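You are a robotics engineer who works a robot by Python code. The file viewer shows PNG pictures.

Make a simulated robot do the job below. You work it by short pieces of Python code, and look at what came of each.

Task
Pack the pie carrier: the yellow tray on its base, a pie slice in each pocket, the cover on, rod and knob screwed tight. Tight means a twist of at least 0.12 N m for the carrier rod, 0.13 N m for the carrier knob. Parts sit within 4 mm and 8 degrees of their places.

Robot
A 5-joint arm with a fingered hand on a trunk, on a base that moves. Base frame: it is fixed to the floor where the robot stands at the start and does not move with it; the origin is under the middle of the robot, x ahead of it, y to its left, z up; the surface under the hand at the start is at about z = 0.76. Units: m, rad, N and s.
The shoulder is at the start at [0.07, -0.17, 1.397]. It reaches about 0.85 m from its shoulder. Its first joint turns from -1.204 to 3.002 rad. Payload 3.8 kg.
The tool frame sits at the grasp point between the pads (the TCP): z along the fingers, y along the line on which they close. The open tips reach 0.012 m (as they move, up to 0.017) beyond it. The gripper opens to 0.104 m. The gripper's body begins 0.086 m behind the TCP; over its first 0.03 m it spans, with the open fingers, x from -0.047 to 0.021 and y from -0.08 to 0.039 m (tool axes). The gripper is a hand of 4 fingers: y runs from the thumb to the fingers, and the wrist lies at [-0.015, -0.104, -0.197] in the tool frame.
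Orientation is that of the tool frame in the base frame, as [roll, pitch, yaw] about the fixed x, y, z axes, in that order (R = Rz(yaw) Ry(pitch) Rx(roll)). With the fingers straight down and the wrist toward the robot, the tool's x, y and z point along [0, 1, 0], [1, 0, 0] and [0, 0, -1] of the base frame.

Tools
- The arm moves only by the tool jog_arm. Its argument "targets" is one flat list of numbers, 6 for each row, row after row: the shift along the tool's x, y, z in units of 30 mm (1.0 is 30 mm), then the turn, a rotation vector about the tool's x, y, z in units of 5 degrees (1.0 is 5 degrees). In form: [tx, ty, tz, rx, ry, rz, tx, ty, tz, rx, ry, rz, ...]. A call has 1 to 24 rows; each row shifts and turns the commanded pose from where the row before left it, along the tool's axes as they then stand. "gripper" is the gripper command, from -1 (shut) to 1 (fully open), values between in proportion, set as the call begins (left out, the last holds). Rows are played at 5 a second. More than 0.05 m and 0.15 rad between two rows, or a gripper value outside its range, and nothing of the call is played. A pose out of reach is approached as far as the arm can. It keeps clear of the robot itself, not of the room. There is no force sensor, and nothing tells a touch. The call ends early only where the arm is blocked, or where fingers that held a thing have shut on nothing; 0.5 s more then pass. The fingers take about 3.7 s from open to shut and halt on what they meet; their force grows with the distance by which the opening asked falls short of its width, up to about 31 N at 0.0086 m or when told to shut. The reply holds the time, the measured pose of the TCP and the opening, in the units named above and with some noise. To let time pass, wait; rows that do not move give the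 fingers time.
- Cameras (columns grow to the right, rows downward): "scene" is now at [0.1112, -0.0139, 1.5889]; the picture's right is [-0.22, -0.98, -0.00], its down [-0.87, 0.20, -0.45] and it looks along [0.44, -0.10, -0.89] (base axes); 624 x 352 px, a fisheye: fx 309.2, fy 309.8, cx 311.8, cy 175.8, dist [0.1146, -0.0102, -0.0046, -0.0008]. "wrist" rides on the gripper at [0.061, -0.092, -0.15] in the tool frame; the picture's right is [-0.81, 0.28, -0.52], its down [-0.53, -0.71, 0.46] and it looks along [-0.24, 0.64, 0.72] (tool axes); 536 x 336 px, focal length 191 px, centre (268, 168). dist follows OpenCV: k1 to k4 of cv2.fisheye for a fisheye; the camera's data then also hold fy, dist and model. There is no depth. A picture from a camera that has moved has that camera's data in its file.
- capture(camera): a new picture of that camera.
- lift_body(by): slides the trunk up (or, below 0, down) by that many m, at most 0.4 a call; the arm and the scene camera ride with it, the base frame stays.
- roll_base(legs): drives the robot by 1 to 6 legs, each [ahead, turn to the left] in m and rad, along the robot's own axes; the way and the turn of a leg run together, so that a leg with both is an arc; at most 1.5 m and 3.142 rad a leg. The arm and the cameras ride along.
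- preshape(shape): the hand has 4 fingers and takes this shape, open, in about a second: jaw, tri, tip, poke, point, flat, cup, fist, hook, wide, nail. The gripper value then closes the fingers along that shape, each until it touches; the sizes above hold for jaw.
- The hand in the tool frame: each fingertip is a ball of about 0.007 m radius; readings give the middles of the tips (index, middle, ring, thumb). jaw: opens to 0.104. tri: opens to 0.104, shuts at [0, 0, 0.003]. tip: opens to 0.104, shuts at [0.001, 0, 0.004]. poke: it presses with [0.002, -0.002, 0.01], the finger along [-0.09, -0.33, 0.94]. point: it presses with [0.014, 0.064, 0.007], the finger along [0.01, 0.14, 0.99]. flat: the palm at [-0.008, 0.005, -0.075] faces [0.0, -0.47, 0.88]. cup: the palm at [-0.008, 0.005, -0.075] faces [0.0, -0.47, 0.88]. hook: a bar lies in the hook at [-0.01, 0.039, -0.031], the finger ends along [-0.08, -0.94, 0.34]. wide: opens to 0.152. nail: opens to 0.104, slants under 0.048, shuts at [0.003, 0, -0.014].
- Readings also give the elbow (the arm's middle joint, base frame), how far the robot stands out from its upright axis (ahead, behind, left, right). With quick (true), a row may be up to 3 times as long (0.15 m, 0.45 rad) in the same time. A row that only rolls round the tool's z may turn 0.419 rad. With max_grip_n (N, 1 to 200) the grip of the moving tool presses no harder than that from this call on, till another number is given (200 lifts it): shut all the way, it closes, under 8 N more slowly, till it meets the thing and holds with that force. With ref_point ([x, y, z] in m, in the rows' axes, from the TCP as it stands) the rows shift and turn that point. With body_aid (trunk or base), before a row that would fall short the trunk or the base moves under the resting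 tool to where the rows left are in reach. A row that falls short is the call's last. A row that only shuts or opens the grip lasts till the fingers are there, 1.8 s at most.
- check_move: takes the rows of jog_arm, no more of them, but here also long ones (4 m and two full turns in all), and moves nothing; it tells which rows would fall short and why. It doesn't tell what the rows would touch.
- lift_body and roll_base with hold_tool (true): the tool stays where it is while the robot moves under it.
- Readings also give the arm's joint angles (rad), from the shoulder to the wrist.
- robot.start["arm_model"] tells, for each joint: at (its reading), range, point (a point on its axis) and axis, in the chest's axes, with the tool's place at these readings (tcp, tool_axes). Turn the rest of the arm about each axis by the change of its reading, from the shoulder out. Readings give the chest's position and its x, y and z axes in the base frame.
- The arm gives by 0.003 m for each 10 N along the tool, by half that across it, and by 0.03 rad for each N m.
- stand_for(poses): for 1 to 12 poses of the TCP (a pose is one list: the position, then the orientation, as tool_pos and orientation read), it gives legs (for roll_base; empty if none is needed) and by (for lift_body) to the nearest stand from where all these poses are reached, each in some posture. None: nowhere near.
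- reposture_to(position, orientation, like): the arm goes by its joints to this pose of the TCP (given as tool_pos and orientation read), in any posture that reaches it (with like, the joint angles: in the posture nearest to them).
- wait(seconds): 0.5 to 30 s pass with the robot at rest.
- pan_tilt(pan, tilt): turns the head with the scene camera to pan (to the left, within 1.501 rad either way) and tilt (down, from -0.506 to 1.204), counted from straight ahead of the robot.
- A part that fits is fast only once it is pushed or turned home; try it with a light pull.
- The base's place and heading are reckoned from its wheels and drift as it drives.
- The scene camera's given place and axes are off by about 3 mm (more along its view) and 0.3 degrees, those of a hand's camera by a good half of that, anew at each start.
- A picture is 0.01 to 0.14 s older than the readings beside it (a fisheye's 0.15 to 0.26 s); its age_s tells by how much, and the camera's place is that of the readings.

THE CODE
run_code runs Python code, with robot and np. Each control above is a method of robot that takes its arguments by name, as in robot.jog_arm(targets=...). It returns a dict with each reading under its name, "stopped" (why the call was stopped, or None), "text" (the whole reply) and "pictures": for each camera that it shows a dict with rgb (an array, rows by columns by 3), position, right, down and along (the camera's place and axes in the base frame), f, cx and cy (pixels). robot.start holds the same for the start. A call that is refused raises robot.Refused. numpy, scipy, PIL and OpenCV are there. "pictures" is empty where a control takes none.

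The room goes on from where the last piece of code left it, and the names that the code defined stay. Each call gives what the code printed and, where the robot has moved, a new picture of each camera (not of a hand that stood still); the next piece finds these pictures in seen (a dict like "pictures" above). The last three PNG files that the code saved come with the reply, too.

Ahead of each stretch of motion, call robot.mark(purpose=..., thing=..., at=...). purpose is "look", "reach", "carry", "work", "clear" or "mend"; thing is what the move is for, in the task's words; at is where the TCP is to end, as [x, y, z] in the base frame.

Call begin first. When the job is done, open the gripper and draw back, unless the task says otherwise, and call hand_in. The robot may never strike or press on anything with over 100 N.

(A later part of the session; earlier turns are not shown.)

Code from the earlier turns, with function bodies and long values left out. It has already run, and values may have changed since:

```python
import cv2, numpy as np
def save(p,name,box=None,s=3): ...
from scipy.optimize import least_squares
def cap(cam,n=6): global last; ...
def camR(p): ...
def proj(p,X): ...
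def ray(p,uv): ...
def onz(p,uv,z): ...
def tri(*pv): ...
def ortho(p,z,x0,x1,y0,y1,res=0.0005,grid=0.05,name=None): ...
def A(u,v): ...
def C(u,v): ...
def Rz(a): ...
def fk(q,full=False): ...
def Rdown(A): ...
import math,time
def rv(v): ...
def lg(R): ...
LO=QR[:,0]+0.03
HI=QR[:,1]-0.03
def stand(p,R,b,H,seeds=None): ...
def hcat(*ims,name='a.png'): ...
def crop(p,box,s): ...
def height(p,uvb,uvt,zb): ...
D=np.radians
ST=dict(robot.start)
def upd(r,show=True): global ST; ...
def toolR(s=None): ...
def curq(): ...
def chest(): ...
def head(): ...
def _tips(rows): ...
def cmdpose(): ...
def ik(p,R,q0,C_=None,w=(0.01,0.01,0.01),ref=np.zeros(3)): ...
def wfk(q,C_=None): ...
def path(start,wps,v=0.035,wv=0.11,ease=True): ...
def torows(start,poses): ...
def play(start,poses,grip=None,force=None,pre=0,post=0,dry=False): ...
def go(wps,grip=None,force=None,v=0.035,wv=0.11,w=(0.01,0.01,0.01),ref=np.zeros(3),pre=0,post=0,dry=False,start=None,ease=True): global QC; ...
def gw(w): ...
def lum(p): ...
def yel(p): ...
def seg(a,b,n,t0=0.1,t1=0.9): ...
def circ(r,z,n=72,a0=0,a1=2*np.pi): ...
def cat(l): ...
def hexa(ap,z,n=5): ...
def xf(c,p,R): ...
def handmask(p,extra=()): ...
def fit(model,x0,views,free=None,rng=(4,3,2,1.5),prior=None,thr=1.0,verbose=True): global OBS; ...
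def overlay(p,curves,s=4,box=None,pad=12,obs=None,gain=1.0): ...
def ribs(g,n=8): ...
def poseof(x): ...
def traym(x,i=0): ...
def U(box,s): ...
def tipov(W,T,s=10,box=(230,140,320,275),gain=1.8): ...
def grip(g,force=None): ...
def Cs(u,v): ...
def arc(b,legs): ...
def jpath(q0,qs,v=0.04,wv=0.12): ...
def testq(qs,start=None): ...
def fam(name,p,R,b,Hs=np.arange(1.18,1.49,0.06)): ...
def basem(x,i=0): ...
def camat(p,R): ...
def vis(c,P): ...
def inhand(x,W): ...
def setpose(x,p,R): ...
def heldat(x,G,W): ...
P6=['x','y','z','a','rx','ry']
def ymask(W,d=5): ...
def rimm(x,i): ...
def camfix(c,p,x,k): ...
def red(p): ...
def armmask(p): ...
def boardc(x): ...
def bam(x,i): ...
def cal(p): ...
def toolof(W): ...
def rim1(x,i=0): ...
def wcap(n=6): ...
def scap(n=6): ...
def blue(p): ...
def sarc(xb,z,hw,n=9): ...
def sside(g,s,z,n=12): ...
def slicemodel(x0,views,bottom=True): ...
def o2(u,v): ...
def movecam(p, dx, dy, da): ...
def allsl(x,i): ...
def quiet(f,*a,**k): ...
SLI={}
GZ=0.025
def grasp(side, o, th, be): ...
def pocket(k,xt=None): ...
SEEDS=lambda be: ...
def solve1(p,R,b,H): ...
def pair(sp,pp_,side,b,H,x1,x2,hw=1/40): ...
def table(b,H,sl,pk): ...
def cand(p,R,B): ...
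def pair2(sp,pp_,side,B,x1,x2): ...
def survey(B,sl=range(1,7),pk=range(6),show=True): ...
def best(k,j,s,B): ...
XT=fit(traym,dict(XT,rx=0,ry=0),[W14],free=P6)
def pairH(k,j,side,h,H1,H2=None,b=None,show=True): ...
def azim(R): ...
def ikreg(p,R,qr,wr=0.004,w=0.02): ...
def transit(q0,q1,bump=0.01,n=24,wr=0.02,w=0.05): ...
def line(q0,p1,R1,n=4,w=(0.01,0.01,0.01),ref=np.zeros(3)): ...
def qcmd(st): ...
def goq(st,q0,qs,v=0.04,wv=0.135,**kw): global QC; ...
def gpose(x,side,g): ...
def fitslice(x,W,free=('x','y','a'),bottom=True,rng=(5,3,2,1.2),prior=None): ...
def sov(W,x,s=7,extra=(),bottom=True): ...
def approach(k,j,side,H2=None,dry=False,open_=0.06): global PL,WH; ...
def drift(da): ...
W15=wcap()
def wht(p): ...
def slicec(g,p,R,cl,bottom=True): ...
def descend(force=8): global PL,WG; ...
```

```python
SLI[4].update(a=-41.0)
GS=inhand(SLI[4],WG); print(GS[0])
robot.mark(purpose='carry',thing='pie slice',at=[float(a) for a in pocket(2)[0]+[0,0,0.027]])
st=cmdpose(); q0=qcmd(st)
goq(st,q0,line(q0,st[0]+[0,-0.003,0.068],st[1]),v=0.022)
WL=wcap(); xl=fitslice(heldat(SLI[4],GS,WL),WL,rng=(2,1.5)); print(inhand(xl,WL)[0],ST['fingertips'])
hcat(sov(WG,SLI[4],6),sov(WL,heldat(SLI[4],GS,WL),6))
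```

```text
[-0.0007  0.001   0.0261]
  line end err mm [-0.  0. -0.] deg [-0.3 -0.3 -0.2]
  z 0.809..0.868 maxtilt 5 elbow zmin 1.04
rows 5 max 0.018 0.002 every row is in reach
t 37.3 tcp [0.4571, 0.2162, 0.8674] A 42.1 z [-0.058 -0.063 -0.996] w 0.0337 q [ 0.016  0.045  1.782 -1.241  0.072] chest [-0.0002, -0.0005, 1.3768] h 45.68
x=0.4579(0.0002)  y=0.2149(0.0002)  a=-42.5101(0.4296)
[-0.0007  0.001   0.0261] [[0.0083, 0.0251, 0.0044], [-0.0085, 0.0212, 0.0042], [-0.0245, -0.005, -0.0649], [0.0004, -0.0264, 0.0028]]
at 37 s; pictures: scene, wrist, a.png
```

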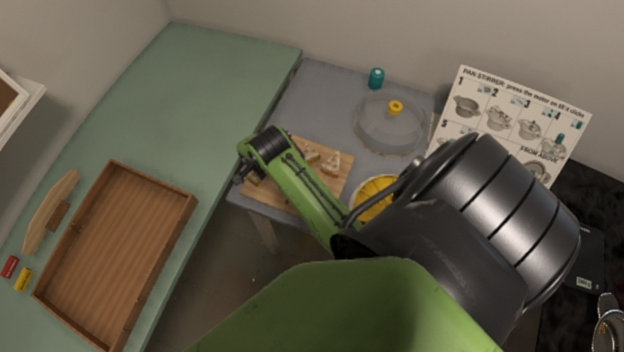

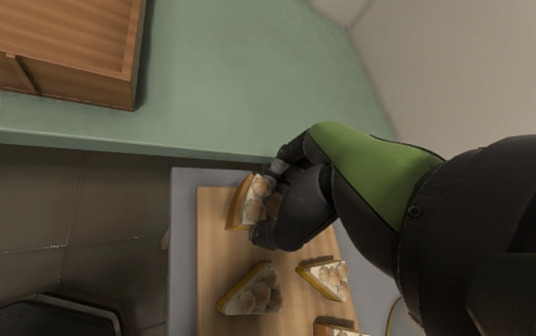

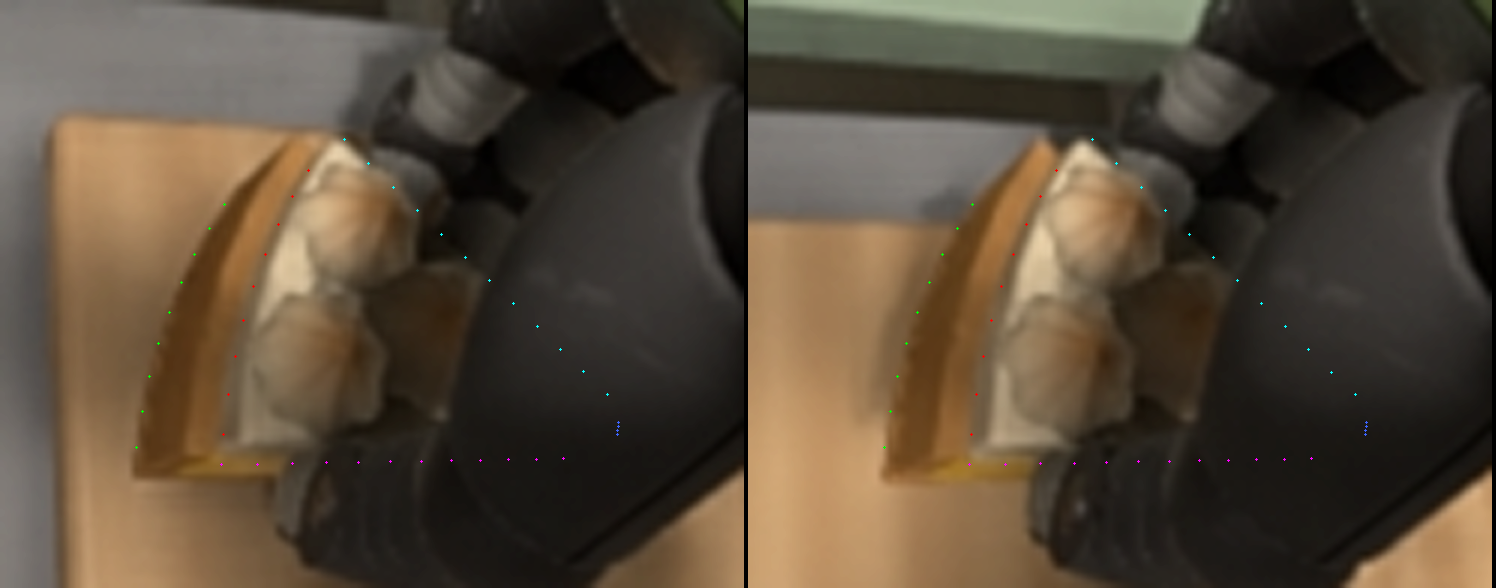

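```python
def ptool(j,G,dz=0):
    p,R=pocket(j); tR=R@G[1].T; return p+[0,0,dz]-tR@G[0],tR
def slicepoly(W,x):
    p,R=poseof(x); P=np.array([[a,s*b,z] for a,b in[(0.045,0.006),(-0.024,0.031),(-0.031,0.008)] for s in(1,-1) for z in(0,0.036)]+[[0.02,0,0.046],[-0.015,0.014,0.046],[-0.015,-0.014,0.046]])@R.T+p
    if ((P-W['position'])@W['along']).min()<0.01: return np.zeros((3,2))
    return cv2.convexHull(np.round(proj(W,P)).astype(np.int32))[:,0]
PLACED={}
def fittray(W,held=None,free=('x','y','z','a'),rng=(4,3,2,1.5)):
    Wm=dict(W,mask=handmask(W,[slicepoly(W,x) for x in list(PLACED.values())+([held] if held else [])]))
    return fit(lambda x,i=0:traym(x)[:2],XT,[Wm],free=list(free),prior={'z':(0.783,0.0005)} if 'z' in free else None,rng=rng)
def carry(lift=0.0,dry=False,hov=0.016,top=0.06,bump=0.008):
    global WP,XT
    j=PL['j']; robot.mark(purpose='carry',thing='pie slice',at=[float(a) for a in ptool(j,GS)[0]])
    st=cmdpose(); q0=qcmd(st); qs=line(q0,st[0]+[0,0,lift],st[1],3) if lift else []
    qh=ik(*ptool(j,GS,top),PL['v'][5:10],ref=GS[0])[0]
    qs+=transit(qs[-1] if qs else q0,qh,bump); qs+=line(qh,*ptool(j,GS,hov),3,ref=GS[0])
    goq(st,q0,qs,v=0.033,dry=dry)
    if dry: return
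    look()
def look():
    global WP,XT
    WP=wcap(); h=heldat(SLI[PL['k']],GS,WP); XT=fittray(WP,h); f=fitslice(h,WP,rng=(3,2,1.5))
    print('held',{k:round(float(v),4) for k,v in h.items()},'pocket',pocket(PL['j'])[0],(XT['a']+60*PL['j'])%360-180)
    hcat(overlay(WP,traym(XT)[:2]+slicemodel(h,[WP])(h),6,(150,120,350,320),gain=1.4))
XT.update(x=0.4103,y=-0.1545,a=14.5)
carry()
```

```text
line end err mm [ 0.  0. -0.] deg [-0.1  0.4  0.1]
  z 0.822..0.874 maxtilt 9 elbow zmin 1.04
rows 13 max 0.032 0.060 every row is in reach
t 40.4 tcp [0.3594, -0.0978, 0.8224] A 38.1 z [-0.08  -0.058 -0.995] w 0.0337 q [-0.951  0.721  2.025 -0.555  0.834] chest [0.0011, 0.0001, 1.3767] h 45.68
x=0.4134(0.0001)  y=-0.1555(0.0001)  z=0.7816(0.0002)  a=14.9210(0.1004)
  n/rms [(28, 0.37), (43, 0.44)]
x=0.3577(0.0001)  y=-0.0987(0.0001)  a=-45.1122(0.4677)
held {'x': 0.3588, 'y': -0.1002, 'z': 0.796, 'a': -45.315, 'rx': -0.0012, 'ry': 0.0076} pocket [ 0.3601 -0.102   0.7789] -45.07902613815526
at 40 s; pictures: scene, wrist, a.png
```

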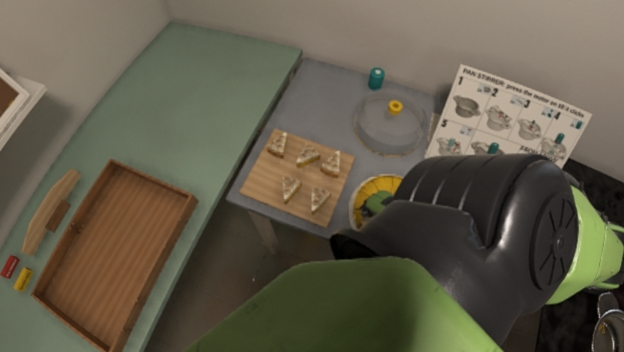

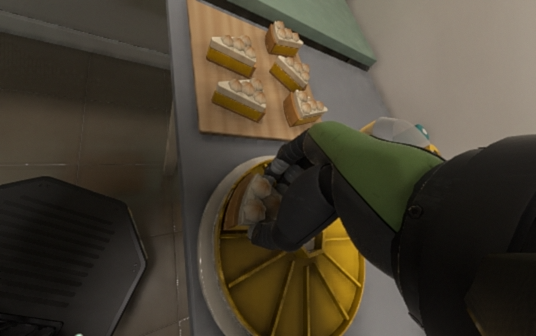

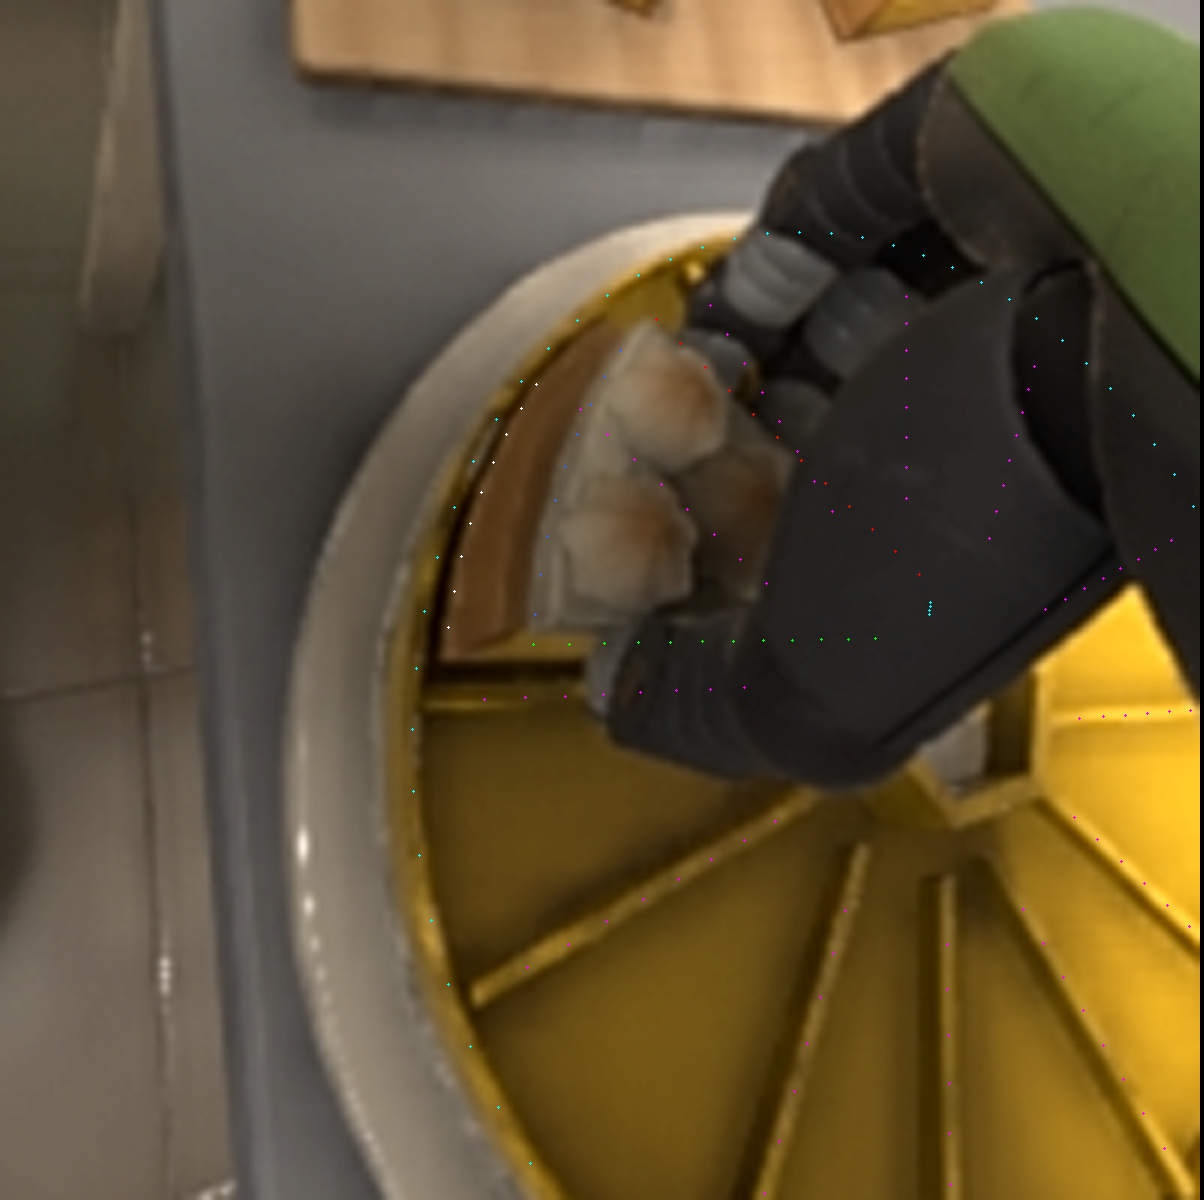

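```python
def lower(extra=0.0,off=(0,0),da=0):
    global WP
    h=heldat(SLI[PL['k']],GS,WP); hp,hR=poseof(h); p,R=pocket(PL['j']); p=p+[off[0],off[1],-extra]; R=Rz(D(da))@R
    st=cmdpose(); q0=qcmd(st); R1=R@hR.T@st[1]; c=st[0]+st[1]@GS[0]+p-hp; p1=c-R1@GS[0]
    dz=hp[2]-p[2]
    qs=line(q0,p1+[0,0,dz*0.6],R1,2,ref=GS[0]); qs+=line(qs[-1],p1,R1,2,ref=GS[0])
    goq(st,q0,qs,v=0.006); print('cmd',wfk(QC)[0]); look(); print('tool',toolof(WP)[0])
lower()
```

```text
line end err mm [ 0.  0. -0.] deg [-0.   0.1  0. ]
  line end err mm [-0. -0.  0.] deg [ 0.1 -0.4 -0.1]
  z 0.805..0.820 maxtilt 6 elbow zmin 1.19
rows 5 max 0.005 0.005 every row is in reach
t 41.6 tcp [0.3595, -0.0991, 0.8089] A 38.2 z [-0.065 -0.055 -0.996] w 0.034 q [-0.925  0.674  1.969 -0.511  0.782] chest [-0.0009, 0.0001, 1.3761] h 45.68
cmd [ 0.358  -0.1009  0.8049]
x=0.4126(0.0001)  y=-0.1567(0.0001)  z=0.7832(0.0002)  a=14.5206(0.0806)
  n/rms [(23, 0.35), (39, 0.25)]
x=0.3593(0.0003)  y=-0.1007(0.0003)  a=-44.0328(0.5681)
held {'x': 0.3586, 'y': -0.1033, 'z': 0.7832, 'a': -45.2054, 'rx': 0.0031, 'ry': -0.0077} pocket [ 0.3597 -0.1029  0.7805] -45.47941749825753
tool [ 0.359  -0.102   0.8093]
at 42 s; pictures: scene, wrist, a.png
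```

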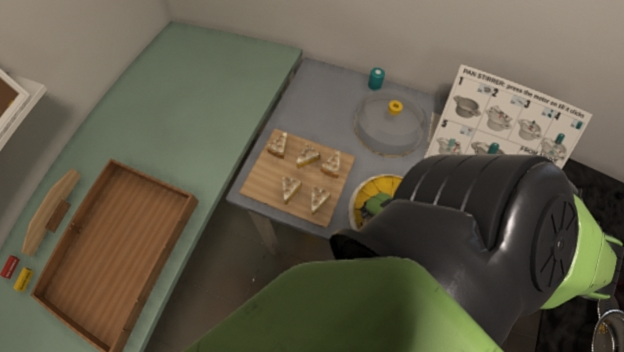

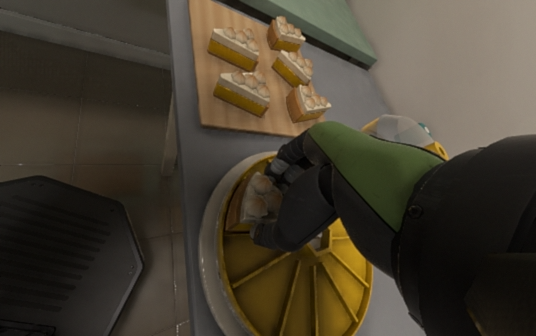

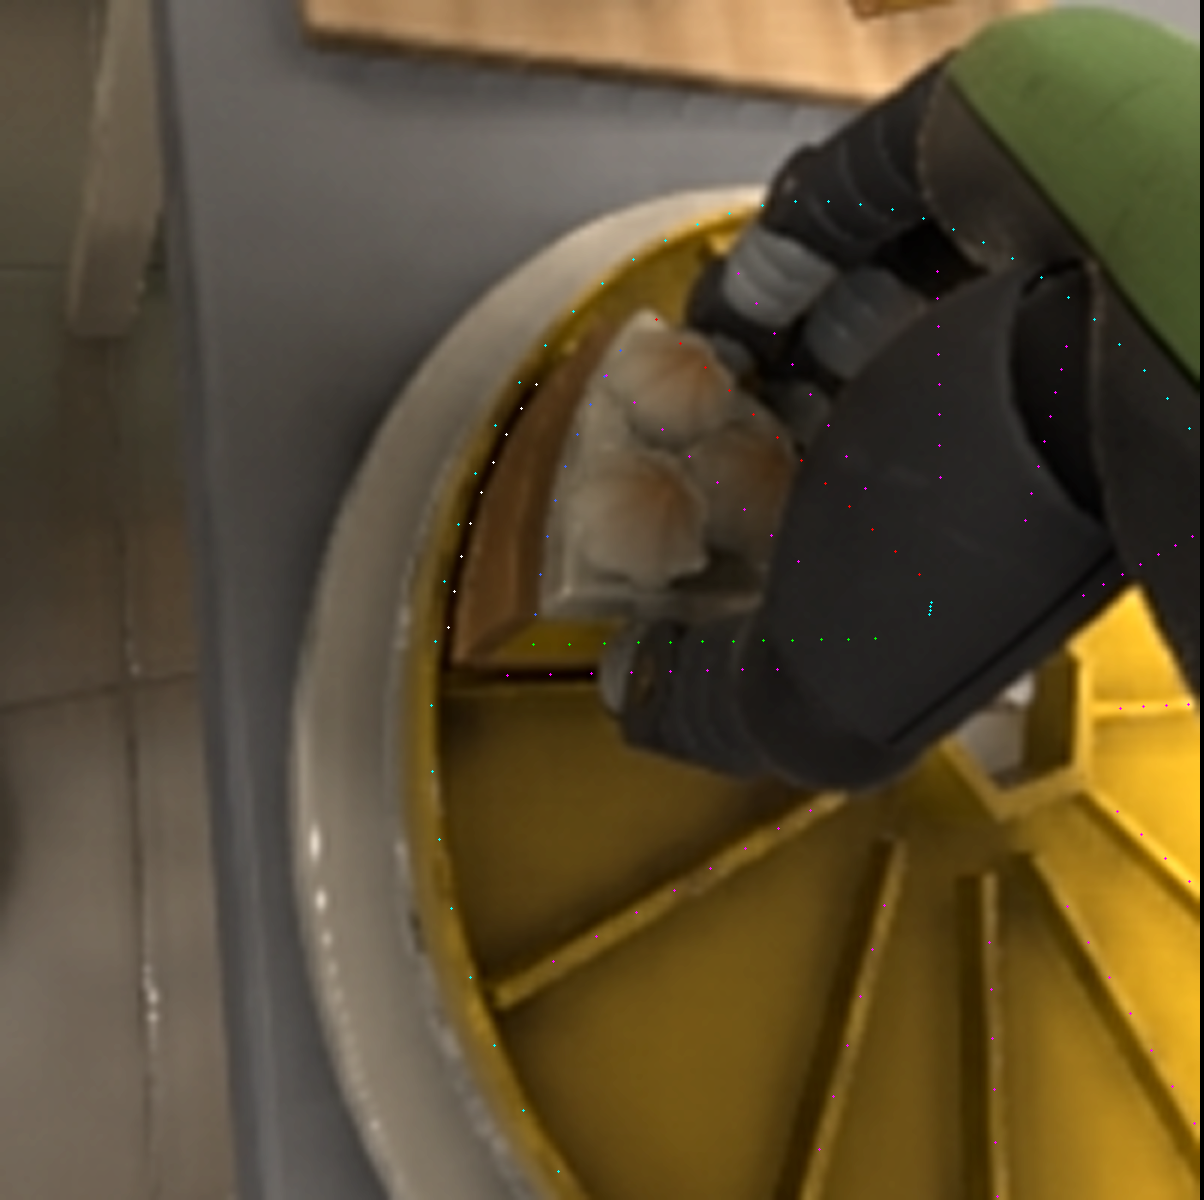

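```python
def big(W,box=(215,160,295,245),s=10,g=0.6):
    im=crop(W,box,s).astype(float); im/=np.percentile(im,99.7); return (np.clip(im,0,1)**g*255).astype(np.uint8)
WP=wcap(12)
hcat(big(WG),big(WP))
```

```text
at 42 s; pictures: a.png
```

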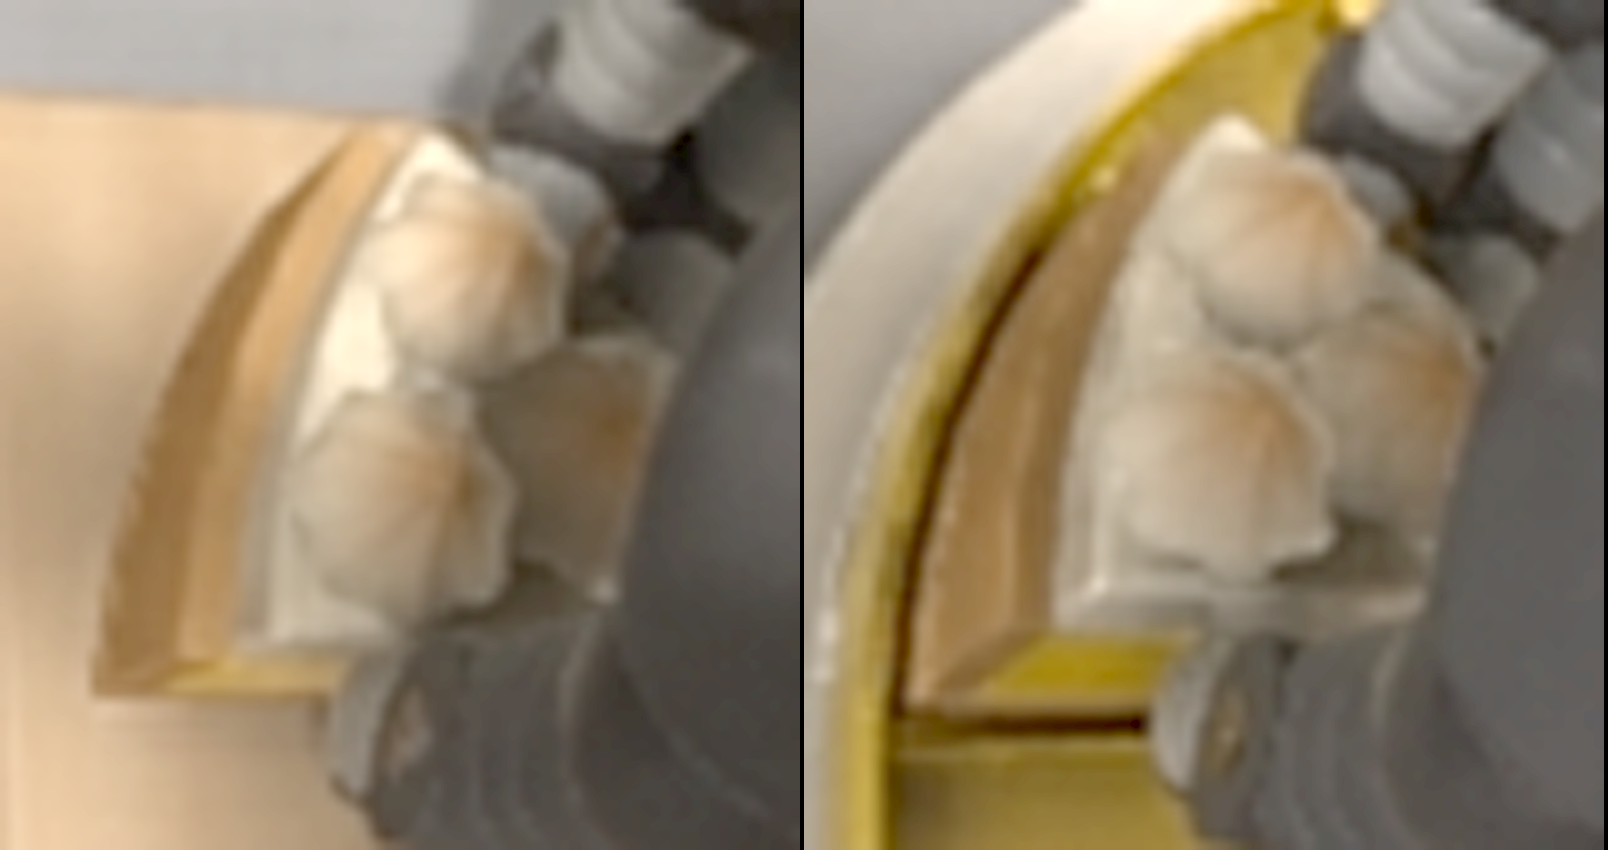

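```python
c=U((215,160),10)
pa=[((92,695),0),((177,660),0.0226),((232,655),0.0226),((272,638),0.0325),((428,128),0.0325),((360,128),0.0226),((432,465),0.044),((510,245),0.044),((612,405),0.045)]
pb=[(91,718),(203,638),(247,627),(290,585),(425,112),(340,135),(440,390),(515,185),(625,350)]
p,R=poseof(SLI[4]); L=np.array([R.T@(onz(WG,c(*u),p[2]+z)-p) for u,z in pa]); print(L)
h=heldat(SLI[4],GS,WP)
def f(v):
    p,R=poseof(dict(zip(P6,v))); return (proj(WP,L@R.T+p)-[c(*u) for u in pb]).ravel()
s=least_squares(f,[h[k] for k in P6]); print(s.x,np.round(s.fun,1)); hx=dict(zip(P6,s.x)); p,R=poseof(hx); pp,pR=pocket(2)
print('in pocket frame',pR.T@(p-pp),np.degrees(lg(pR.T@R)))
for n,q in [('near back',[-0.0238,-0.0285,0]),('far back',[-0.0238,0.0285,0]),('apex',[0.043,0,0])]: print(n,pR.T@(p+R@q-pp))
print('rib outer edge',[pR.T@(onz(WP,c(*u),0.7854)-pp) for u in [(100,762),(335,752)]])
```

```text
[[-0.0242 -0.0272  0.    ]
 [-0.0238 -0.0271  0.0226]
 [-0.0192 -0.025   0.0226]
 [-0.0195 -0.0252  0.0325]
 [-0.0198  0.0261  0.0325]
 [-0.0234  0.0285  0.0226]
 [-0.0144 -0.0104  0.044 ]
 [-0.0129  0.0118  0.044 ]
 [ 0.0002  0.0012  0.045 ]]
[  0.3542  -0.1063   0.7898 -46.4439  -0.1573   0.0927] [ 0.4  0.2 -1.2 -0.6  0.1  0.2  0.2  0.1 -0.8  0.1  0.7 -0.3  0.9  0.2 -0.4  0.8  0.1 -0.7]
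in pocket frame [-0.0014 -0.0063  0.0094] [-10.0804  -2.7865  -0.9618]
near back [-0.0257 -0.034   0.0132]
far back [-0.0245  0.0221  0.0032]
apex [ 0.0416 -0.0068  0.0115]
rib outer edge [array([-0.0222, -0.0343,  0.0049]), array([-0.    , -0.0259,  0.0049])]
at 42 s; pictures: none, as the robot has not moved
```

```python
robot.mark(purpose='mend',thing='pie slice',at=[0.361,-0.098,0.807])
st=cmdpose(); q0=qcmd(st); d=pR@[-0.0007,0.004,0]
qs=line(q0,st[0]+[0,0,0.006],st[1],2,ref=GS[0]); qs+=line(qs[-1],st[0]+d+[0,0,0.006],st[1],2,ref=GS[0]); qs+=line(qs[-1],st[0]+d+[0,0,0.0025],st[1],2,ref=GS[0])
goq(st,q0,qs,v=0.003); W=wcap(10); print(wfk(QC)[0],toolof(W)[0])
hcat(big(WP),big(W))
```

```text
line end err mm [ 0.  0. -0.] deg [-0.   0.2  0.1]
  line end err mm [-0. -0.  0.] deg [ 0.  -0.1 -0. ]
  line end err mm [-0. -0.  0.] deg [ 0.  -0.3 -0.1]
  z 0.807..0.811 maxtilt 5 elbow zmin 1.19
rows 6 max 0.003 0.004 every row is in reach
t 43.1 tcp [0.3618, -0.0977, 0.8081] A 38.2 z [-0.062 -0.054 -0.997] w 0.0315 q [-0.915  0.667  1.967 -0.518  0.771] chest [0.0008, 0.0006, 1.3761] h 45.68
[ 0.3625 -0.0967  0.8075] [ 0.3619 -0.0981  0.8083]
at 43 s; pictures: scene, wrist, a.png
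```

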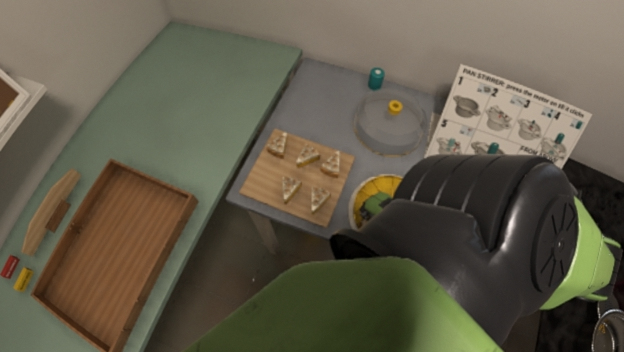

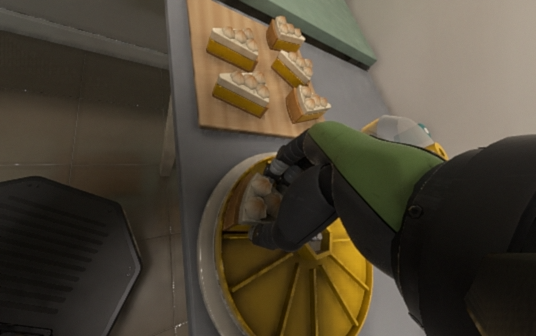

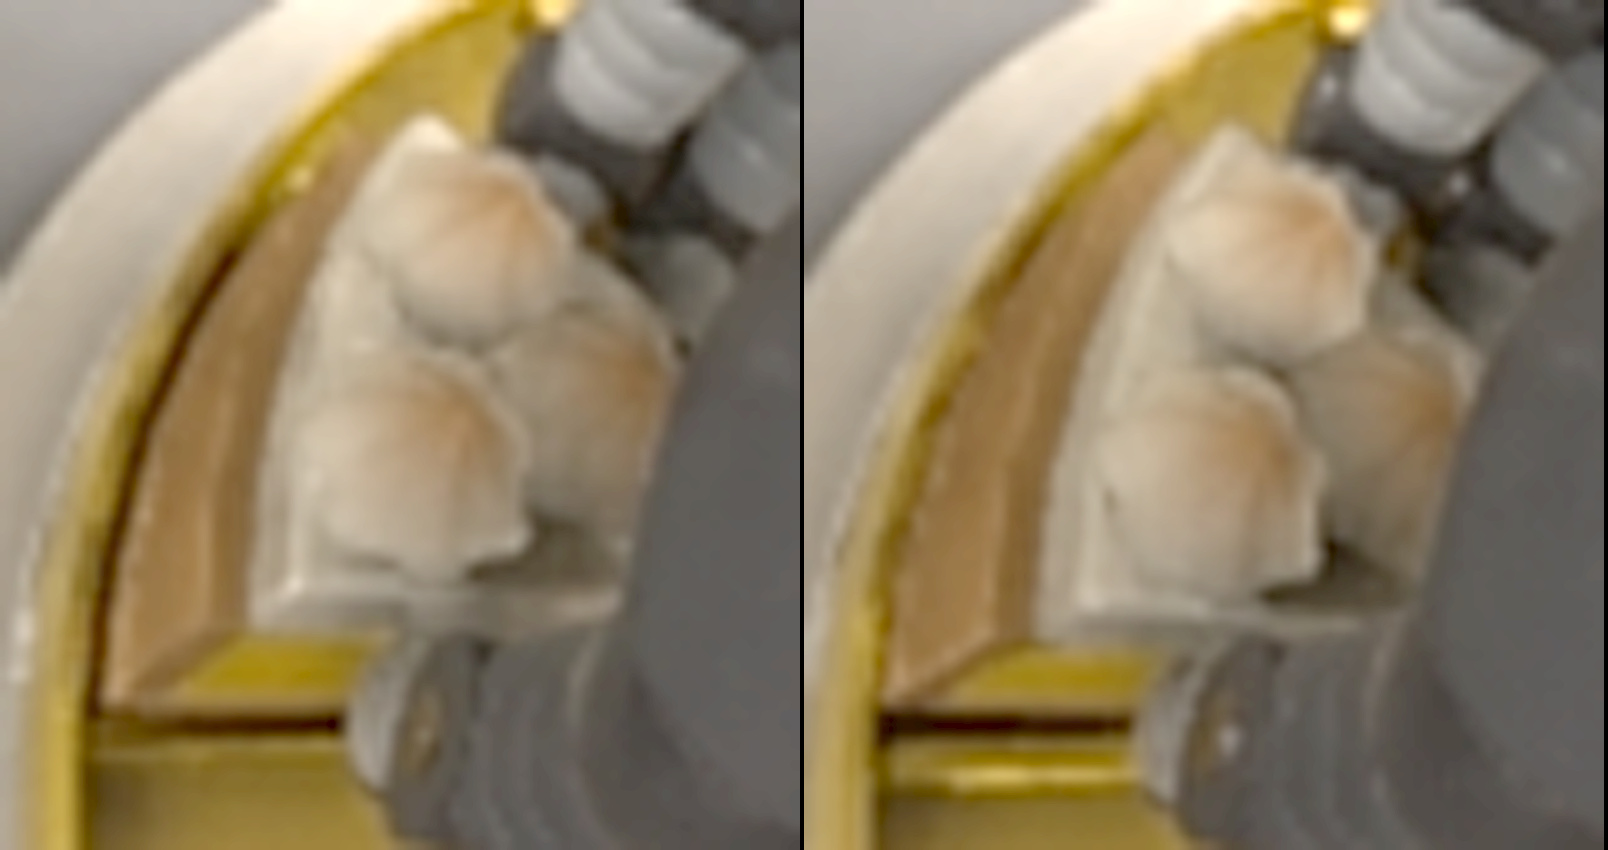

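```python
st=cmdpose(); q0=qcmd(st); d=pR@[0.002,-0.0012,-0.0005]
goq(st,q0,line(q0,st[0]+d,st[1],2,ref=GS[0]),v=0.003); W=wcap(); print(wfk(QC)[0],toolof(W)[0])
robot.mark(purpose='clear',thing='pie slice',at=[0.362,-0.098,0.87])
grip(gw(0.052)); WR=wcap(10)
x=dict(zip('xyz',pp),a=-45.5)
XT=fittray(WR,x)
x=fitslice(x,WR,rng=(3,2,1.5)); x6_=fitslice(dict(x,rx=0,ry=0),WR,P6,rng=(2,1.5))
hcat(big(W),big(WR))
```

```text
line end err mm [ 0.  0. -0.] deg [-0.   0.2  0.1]
  z 0.807..0.808 maxtilt 5 elbow zmin 1.19
rows 3 max 0.001 0.003 every row is in reach
t 43.9 tcp [0.362, -0.0993, 0.8069] A 38.2 z [-0.062 -0.054 -0.997] w 0.0313 q [-0.918  0.672  1.963 -0.513  0.778] chest [0.0004, 0.0008, 1.3761] h 45.68
[ 0.3619 -0.0993  0.8074] [ 0.3618 -0.1     0.8068]
t 45.4 tcp [0.3625, -0.099, 0.8074] A 38.2 z [-0.064 -0.055 -0.996] w 0.0516 q [-0.918  0.672  1.962 -0.511  0.778] chest [0.0004, 0.0007, 1.3761] h 45.68
[[0.0089, 0.0332, 0.0047], [-0.0091, 0.0331, 0.0043], [-0.0245, -0.0073, -0.0556], [-0.0009, -0.034, 0.0024]]
x=0.4125(0.0001)  y=-0.1553(0.0001)  z=0.7816(0.0002)  a=14.3289(0.0948)
  n/rms [(24, 0.36), (38, 0.37)]
x=0.3579(0.0001)  y=-0.0991(0.0001)  a=-45.9907(0.4427)
x=0.3564(0.0011)  y=-0.0986(0.0008)  z=0.7809(0.0014)  a=-46.4116(0.5970)  rx=0.0195(0.0301)  ry=0.0461(0.0226)
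at 45 s; pictures: scene, wrist, a.png
```

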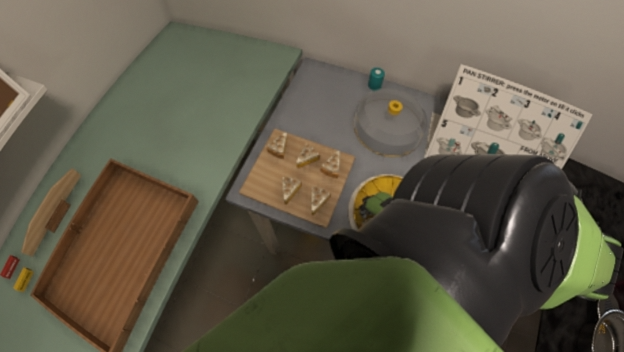

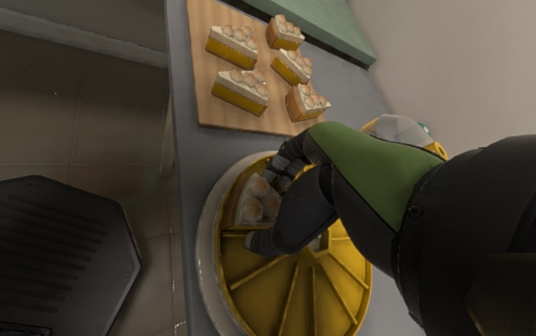

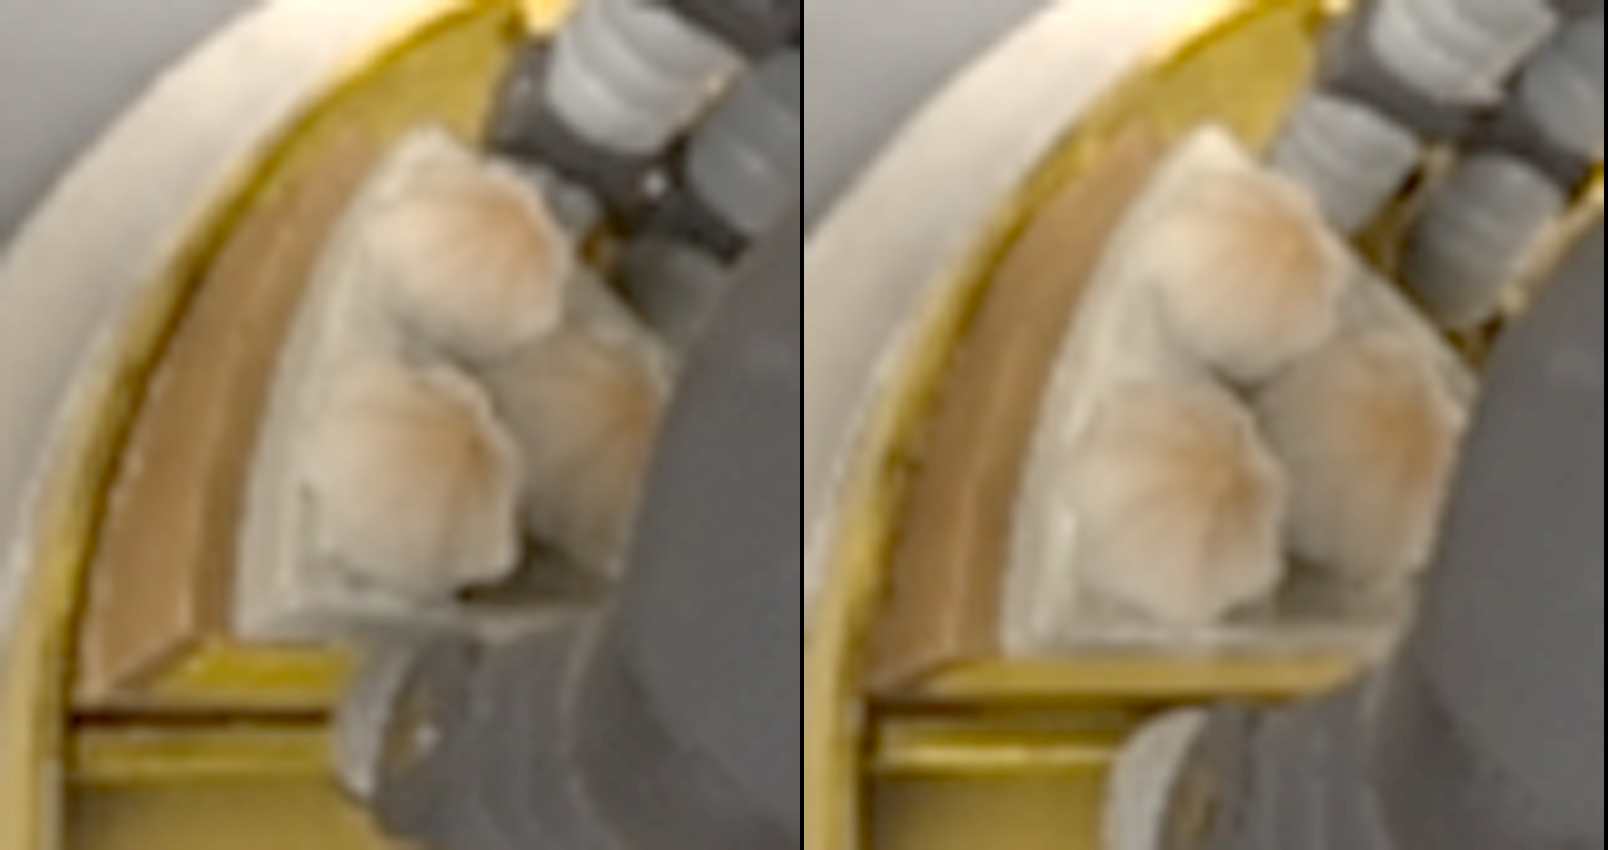

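```python
PLACED[2]=x; del SLI[4]
XT.update(z=0.7825)
LO2=LO+[0.08,0.33,0.12,0.05,0.04]; HI2=HI-[0.1,1.3,0.12,0.1,0.04]
def pairH(k,j,side,h,H1,H2=None,b=None,show=True,h2=None):
    H2=H2 or H1; h2=h if h2 is None else h2; b=chest()[0][:2] if b is None else b; sp=poseof(SLI[k]); pp_=pocket(j)
    def f(v):
        gp,gR=grasp(side,*v[10:]); r=[]
        for (p,R),x,H,Z in ((sp,v[:5],H1,Rz(h)),(pp_,v[5:10],H2,Rz(h2))):
            pp,RR=fk(x); r+=[1000*(Z@pp+[b[0],b[1],H]-p-R@gp),100*lg(Z@RR@(R@gR).T)]
        return np.r_[np.concatenate(r),(v[10]-5)/6,v[11]/10,(v[12]+1.5)/2.5]
    c1=cand(sp[0]+[0,0,GZ],sp[1]@grasp(side,8,0,0)[1],(b[0],b[1],h)); c2=cand(pp_[0]+[0,0,GZ],pp_[1]@grasp(side,8,0,0)[1],(b[0],b[1],h2))
    r=min([least_squares(f,np.r_[a[:5],c[:5],8,0,0],bounds=(np.r_[LO2-1e-6,LO2-1e-6,-3,-25,-8],np.r_[HI2+1e-6,HI2+1e-6,18,25,8]),x_scale=np.r_[np.ones(10),50,50,50],max_nfev=80) for a,_ in c1 for c,_ in c2],key=lambda r:r.cost)
    if show: print('S%d P%d %+d h%.1f %.1f H%.3f %.3f cost %.2f res %.1f'%(k,j,side,np.degrees(h),np.degrees(h2),H1,H2,r.cost,np.abs(r.fun[:12]).max()),np.round(r.x[:5],2),np.round(r.x[5:10],2),np.round(r.x[10:],1))
    return r.x
for H in (1.33,1.34,1.35): pairH(2,0,1,head(),H)
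for h in (58,61,64):
    for H in (1.33,1.345): pairH(1,3,-1,D(h),H)
    for H in (1.43,1.46): pairH(3,5,-1,D(h),H); pairH(5,1,1,D(h),H,1.29)
def approach(k,j,side,dH=0,H2=None,h2=None,dry=False,open_=0.058,rise=0.055,hov=0.05):
    global PL,WH
    Cp,CR=chest()
    v=pairH(k,j,side,head(),Cp[2]+dH,H2,h2=h2); PL=dict(k=k,j=j,side=side,v=v,H2=H2,h2=h2)
    p,R=gpose(SLI[k],side,v[10:]); qh=ik(p+[0,0,hov],R,v[:5],C_=(Cp+[0,0,dH],CR))[0]
    robot.mark(purpose='reach',thing='pie slice',at=[float(a) for a in p])
    st=cmdpose(); q0=qcmd(st); qs=line(q0,st[0]+[0,0,rise],st[1],3) if rise else []
    goq(st,q0,qs+transit(qs[-1] if qs else q0,qh,0.015),grip=gw(open_),dry=dry)
    if dry: return
    lookS()
def lookS():
    global WH
    k=PL['k']; WH=wcap(); old=SLI[k]; SLI[k]=fitslice(SLI[k],WH); print('moved by',SLI[k]['x']-old['x'],SLI[k]['y']-old['y'],SLI[k]['a']-old['a']); fitslice(SLI[k],WH,'xyza')
    hcat(sov(WH,SLI[k]))
approach(2,0,1,dH=-0.038,hov=0.03,dry=True)
```

```text
S2 P0 +1 h45.7 45.7 H1.330 1.330 cost 0.85 res 0.7 [ 0.75  0.24  0.47 -1.92  2.93] [-0.3   0.58  1.8  -1.92  2.28] [ 5.7  2.4 -3.3]
S2 P0 +1 h45.7 45.7 H1.340 1.340 cost 1.16 res 0.9 [ 0.74  0.24  0.47 -1.88  2.93] [-0.31  0.57  1.78 -1.87  2.29] [ 5.2  2.7 -2.1]
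S2 P0 +1 h45.7 45.7 H1.350 1.350 cost 1.93 res 1.2 [ 0.72  0.23  0.47 -1.84  2.93] [-0.32  0.56  1.76 -1.82  2.29] [ 4.6  3.  -1. ]
S1 P3 -1 h58.0 58.0 H1.330 1.330 cost 13.32 res 2.9 [ 0.59  0.33  0.79 -1.89  2.79] [-1.04  0.6   2.18 -1.59  2.86] [-2.1  6.7  4.3]
S1 P3 -1 h58.0 58.0 H1.345 1.345 cost 11.18 res 2.4 [ 0.57  0.33  0.77 -1.83  2.74] [-1.04  0.59  2.13 -1.51  2.8 ] [1.1 5.5 5.7]
S3 P5 -1 h58.0 58.0 H1.430 1.430 cost 0.21 res 0.1 [ 0.17  0.39  0.96 -1.72  2.66] [-0.87  0.77  1.02  0.54  0.93] [ 6.   5.4 -2.3]
S5 P1 +1 h58.0 58.0 H1.430 1.290 cost 1.35 res 0.5 [ 0.25  0.21  1.   -1.83  2.71] [-0.96  0.94  2.25 -1.45  2.12] [ 5.2 -2.2  2.3]
S3 P5 -1 h58.0 58.0 H1.460 1.460 cost 0.22 res 0.1 [ 0.33  0.38  0.58 -1.55  2.59] [-0.77  0.68  0.92  0.52  0.8 ] [ 5.3  0.6 -3.1]
S5 P1 +1 h58.0 58.0 H1.460 1.290 cost 1.05 res 0.4 [ 0.34  0.2   0.74 -1.68  2.71] [-0.93  0.91  2.25 -1.49  2.08] [ 6.  -3.4  1.8]
S1 P3 -1 h61.0 61.0 H1.330 1.330 cost 5.02 res 1.9 [ 0.61  0.37  0.7  -1.89  2.77] [-1.04  0.57  2.16 -1.64  2.86] [-1.   5.8  0.8]
S1 P3 -1 h61.0 61.0 H1.345 1.345 cost 3.34 res 1.4 [ 0.59  0.36  0.68 -1.83  2.71] [-1.04  0.57  2.11 -1.56  2.8 ] [2.2 4.4 2.3]
S3 P5 -1 h61.0 61.0 H1.430 1.430 cost 0.78 res 0.2 [ 0.11  0.41  0.99 -1.73  2.74] [-0.85  0.73  0.88  0.69  0.97] [ 5.9  9.  -3.5]
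S5 P1 +1 h61.0 61.0 H1.430 1.290 cost 7.68 res 2.0 [ 0.21  0.24  1.02 -1.84  2.6 ] [-1.04  1.    2.25 -1.41  2.11] [-2.2 -5.3  1.7]
S3 P5 -1 h61.0 61.0 H1.460 1.460 cost 0.96 res 0.3 [ 0.26  0.4   0.64 -1.57  2.66] [-0.74  0.66  0.76  0.68  0.84] [ 5.4  4.1 -4.7]
S5 P1 +1 h61.0 61.0 H1.460 1.290 cost 4.08 res 1.5 [ 0.28  0.23  0.81 -1.69  2.65] [-1.04  1.    2.25 -1.42  2.15] [ 0.3 -4.3  1.8]
S1 P3 -1 h64.0 64.0 H1.330 1.330 cost 2.22 res 1.1 [ 0.63  0.4   0.6  -1.89  2.75] [-1.04  0.55  2.14 -1.7   2.87] [-0.6  5.1 -2.6]
S1 P3 -1 h64.0 64.0 H1.345 1.345 cost 0.52 res 0.6 [ 0.63  0.4   0.57 -1.82  2.69] [-1.04  0.55  2.09 -1.61  2.8 ] [ 3.1  3.2 -1. ]
S3 P5 -1 h64.0 64.0 H1.430 1.430 cost 1.96 res 0.3 [ 0.07  0.43  1.   -1.73  2.82] [-0.8   0.69  0.7   0.87  1.01] [ 5.1 12.5 -5.1]
S5 P1 +1 h64.0 64.0 H1.430 1.290 cost 40.13 res 4.7 [ 0.24  0.27  0.94 -1.86  2.59] [-1.04  0.97  2.24 -1.49  2.09] [-3.  -7.7 -1.2]
S3 P5 -1 h64.0 64.0 H1.460 1.460 cost 2.56 res 0.5 [ 0.23  0.41  0.65 -1.58  2.73] [-0.69  0.62  0.56  0.87  0.87] [ 5.1  6.9 -6.7]
S5 P1 +1 h64.0 64.0 H1.460 1.290 cost 26.85 res 4.0 [ 0.32  0.26  0.69 -1.69  2.57] [-1.04  0.97  2.24 -1.49  2.09] [-3.  -8.5 -0.9]
S2 P0 +1 h45.7 45.7 H1.338 1.338 cost 1.07 res 0.8 [ 0.74  0.24  0.47 -1.88  2.93] [-0.31  0.57  1.78 -1.88  2.29] [ 5.3  2.7 -2.4]
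  line end err mm [ 0.  0. -0.] deg [-2.3  3.5  0.5]
  z 0.827..0.878 maxtilt 25 elbow zmin 1.06
    [ 0.362 -0.1    0.827] A 38 tilt 6 [-0.96  0.76  2.04 -0.56  0.87]
    [ 0.363 -0.099  0.862] A 38 tilt 9 [-1.04  0.94  2.17 -0.68  1.06]
    [ 0.372 -0.09   0.865] A 30 tilt 8 [-0.99  0.9   2.18 -0.76  1.14]
    [ 0.381 -0.082  0.867] A 23 tilt 8 [-0.94  0.86  2.19 -0.85  1.21]
    [ 0.39  -0.074  0.869] A 16 tilt 8 [-0.89  0.81  2.2  -0.94  1.28]
    [ 0.398 -0.065  0.871] A 8 tilt 8 [-0.83  0.76  2.21 -1.03  1.34]
    [ 0.407 -0.057  0.872] A 1 tilt 8 [-0.76  0.71  2.21 -1.13  1.39]
    [ 0.416 -0.049  0.874] A -7 tilt 9 [-0.69  0.66  2.21 -1.24  1.45]
    [ 0.425 -0.04   0.875] A -14 tilt 10 [-0.62  0.61  2.19 -1.34  1.51]
    [ 0.433 -0.032  0.876] A -22 tilt 11 [-0.54  0.57  2.18 -1.45  1.56]
    [ 0.442 -0.024  0.877] A -30 tilt 11 [-0.46  0.53  2.15 -1.56  1.62]
    [ 0.45  -0.016  0.878] A -37 tilt 12 [-0.38  0.49  2.11 -1.66  1.68]
    [ 0.458 -0.009  0.878] A -45 tilt 12 [-0.3   0.46  2.07 -1.75  1.75]
    [ 0.466 -0.001  0.878] A -53 tilt 13 [-0.22  0.43  2.01 -1.85  1.81]
    [0.473 0.006 0.878] A -60 tilt 13 [-0.15  0.41  1.95 -1.93  1.89]
    [0.482 0.015 0.877] A -68 tilt 13 [-0.09  0.39  1.89 -1.97  1.98]
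    [0.492 0.025 0.876] A -74 tilt 14 [-0.05  0.37  1.85 -1.97  2.1 ]
    [0.503 0.035 0.874] A -81 tilt 16 [-0.01  0.36  1.8  -1.97  2.22]
    [0.515 0.043 0.869] A -88 tilt 16 [ 0.05  0.34  1.72 -1.97  2.32]
    [0.534 0.043 0.851] A -92 tilt 12 [ 0.16  0.34  1.5  -1.97  2.3 ]
    [0.547 0.044 0.838] A -96 tilt 10 [ 0.28  0.33  1.29 -1.97  2.28]
    [0.554 0.046 0.832] A -99 tilt 11 [ 0.39  0.32  1.07 -1.97  2.27]
    [0.555 0.048 0.831] A -102 tilt 14 [ 0.51  0.32  0.86 -1.97  2.25]
    [0.55  0.052 0.835] A -104 tilt 19 [ 0.62  0.31  0.64 -1.97  2.23]
    [0.539 0.056 0.846] A -106 tilt 25 [ 0.74  0.31  0.42 -1.97  2.21]
    [0.538 0.061 0.851] A -111 tilt 23 [ 0.78  0.3   0.36 -1.97  2.31]
    [0.542 0.067 0.853] A -116 tilt 18 [ 0.79  0.29  0.36 -1.97  2.45]
    [0.545 0.072 0.856] A -122 tilt 14 [ 0.8   0.28  0.36 -1.97  2.6 ]
    [0.549 0.079 0.86 ] A -128 tilt 10 [ 0.81  0.26  0.36 -1.97  2.74]
    [0.555 0.088 0.866] A -134 tilt 7 [ 0.81  0.25  0.39 -1.97  2.88]
    [0.557 0.091 0.867] A -136 tilt 6 [ 0.81  0.25  0.42 -1.98  2.92]
rows 31 max 0.036 0.133 every row is in reach
at 45 s; pictures: scene, wrist
```

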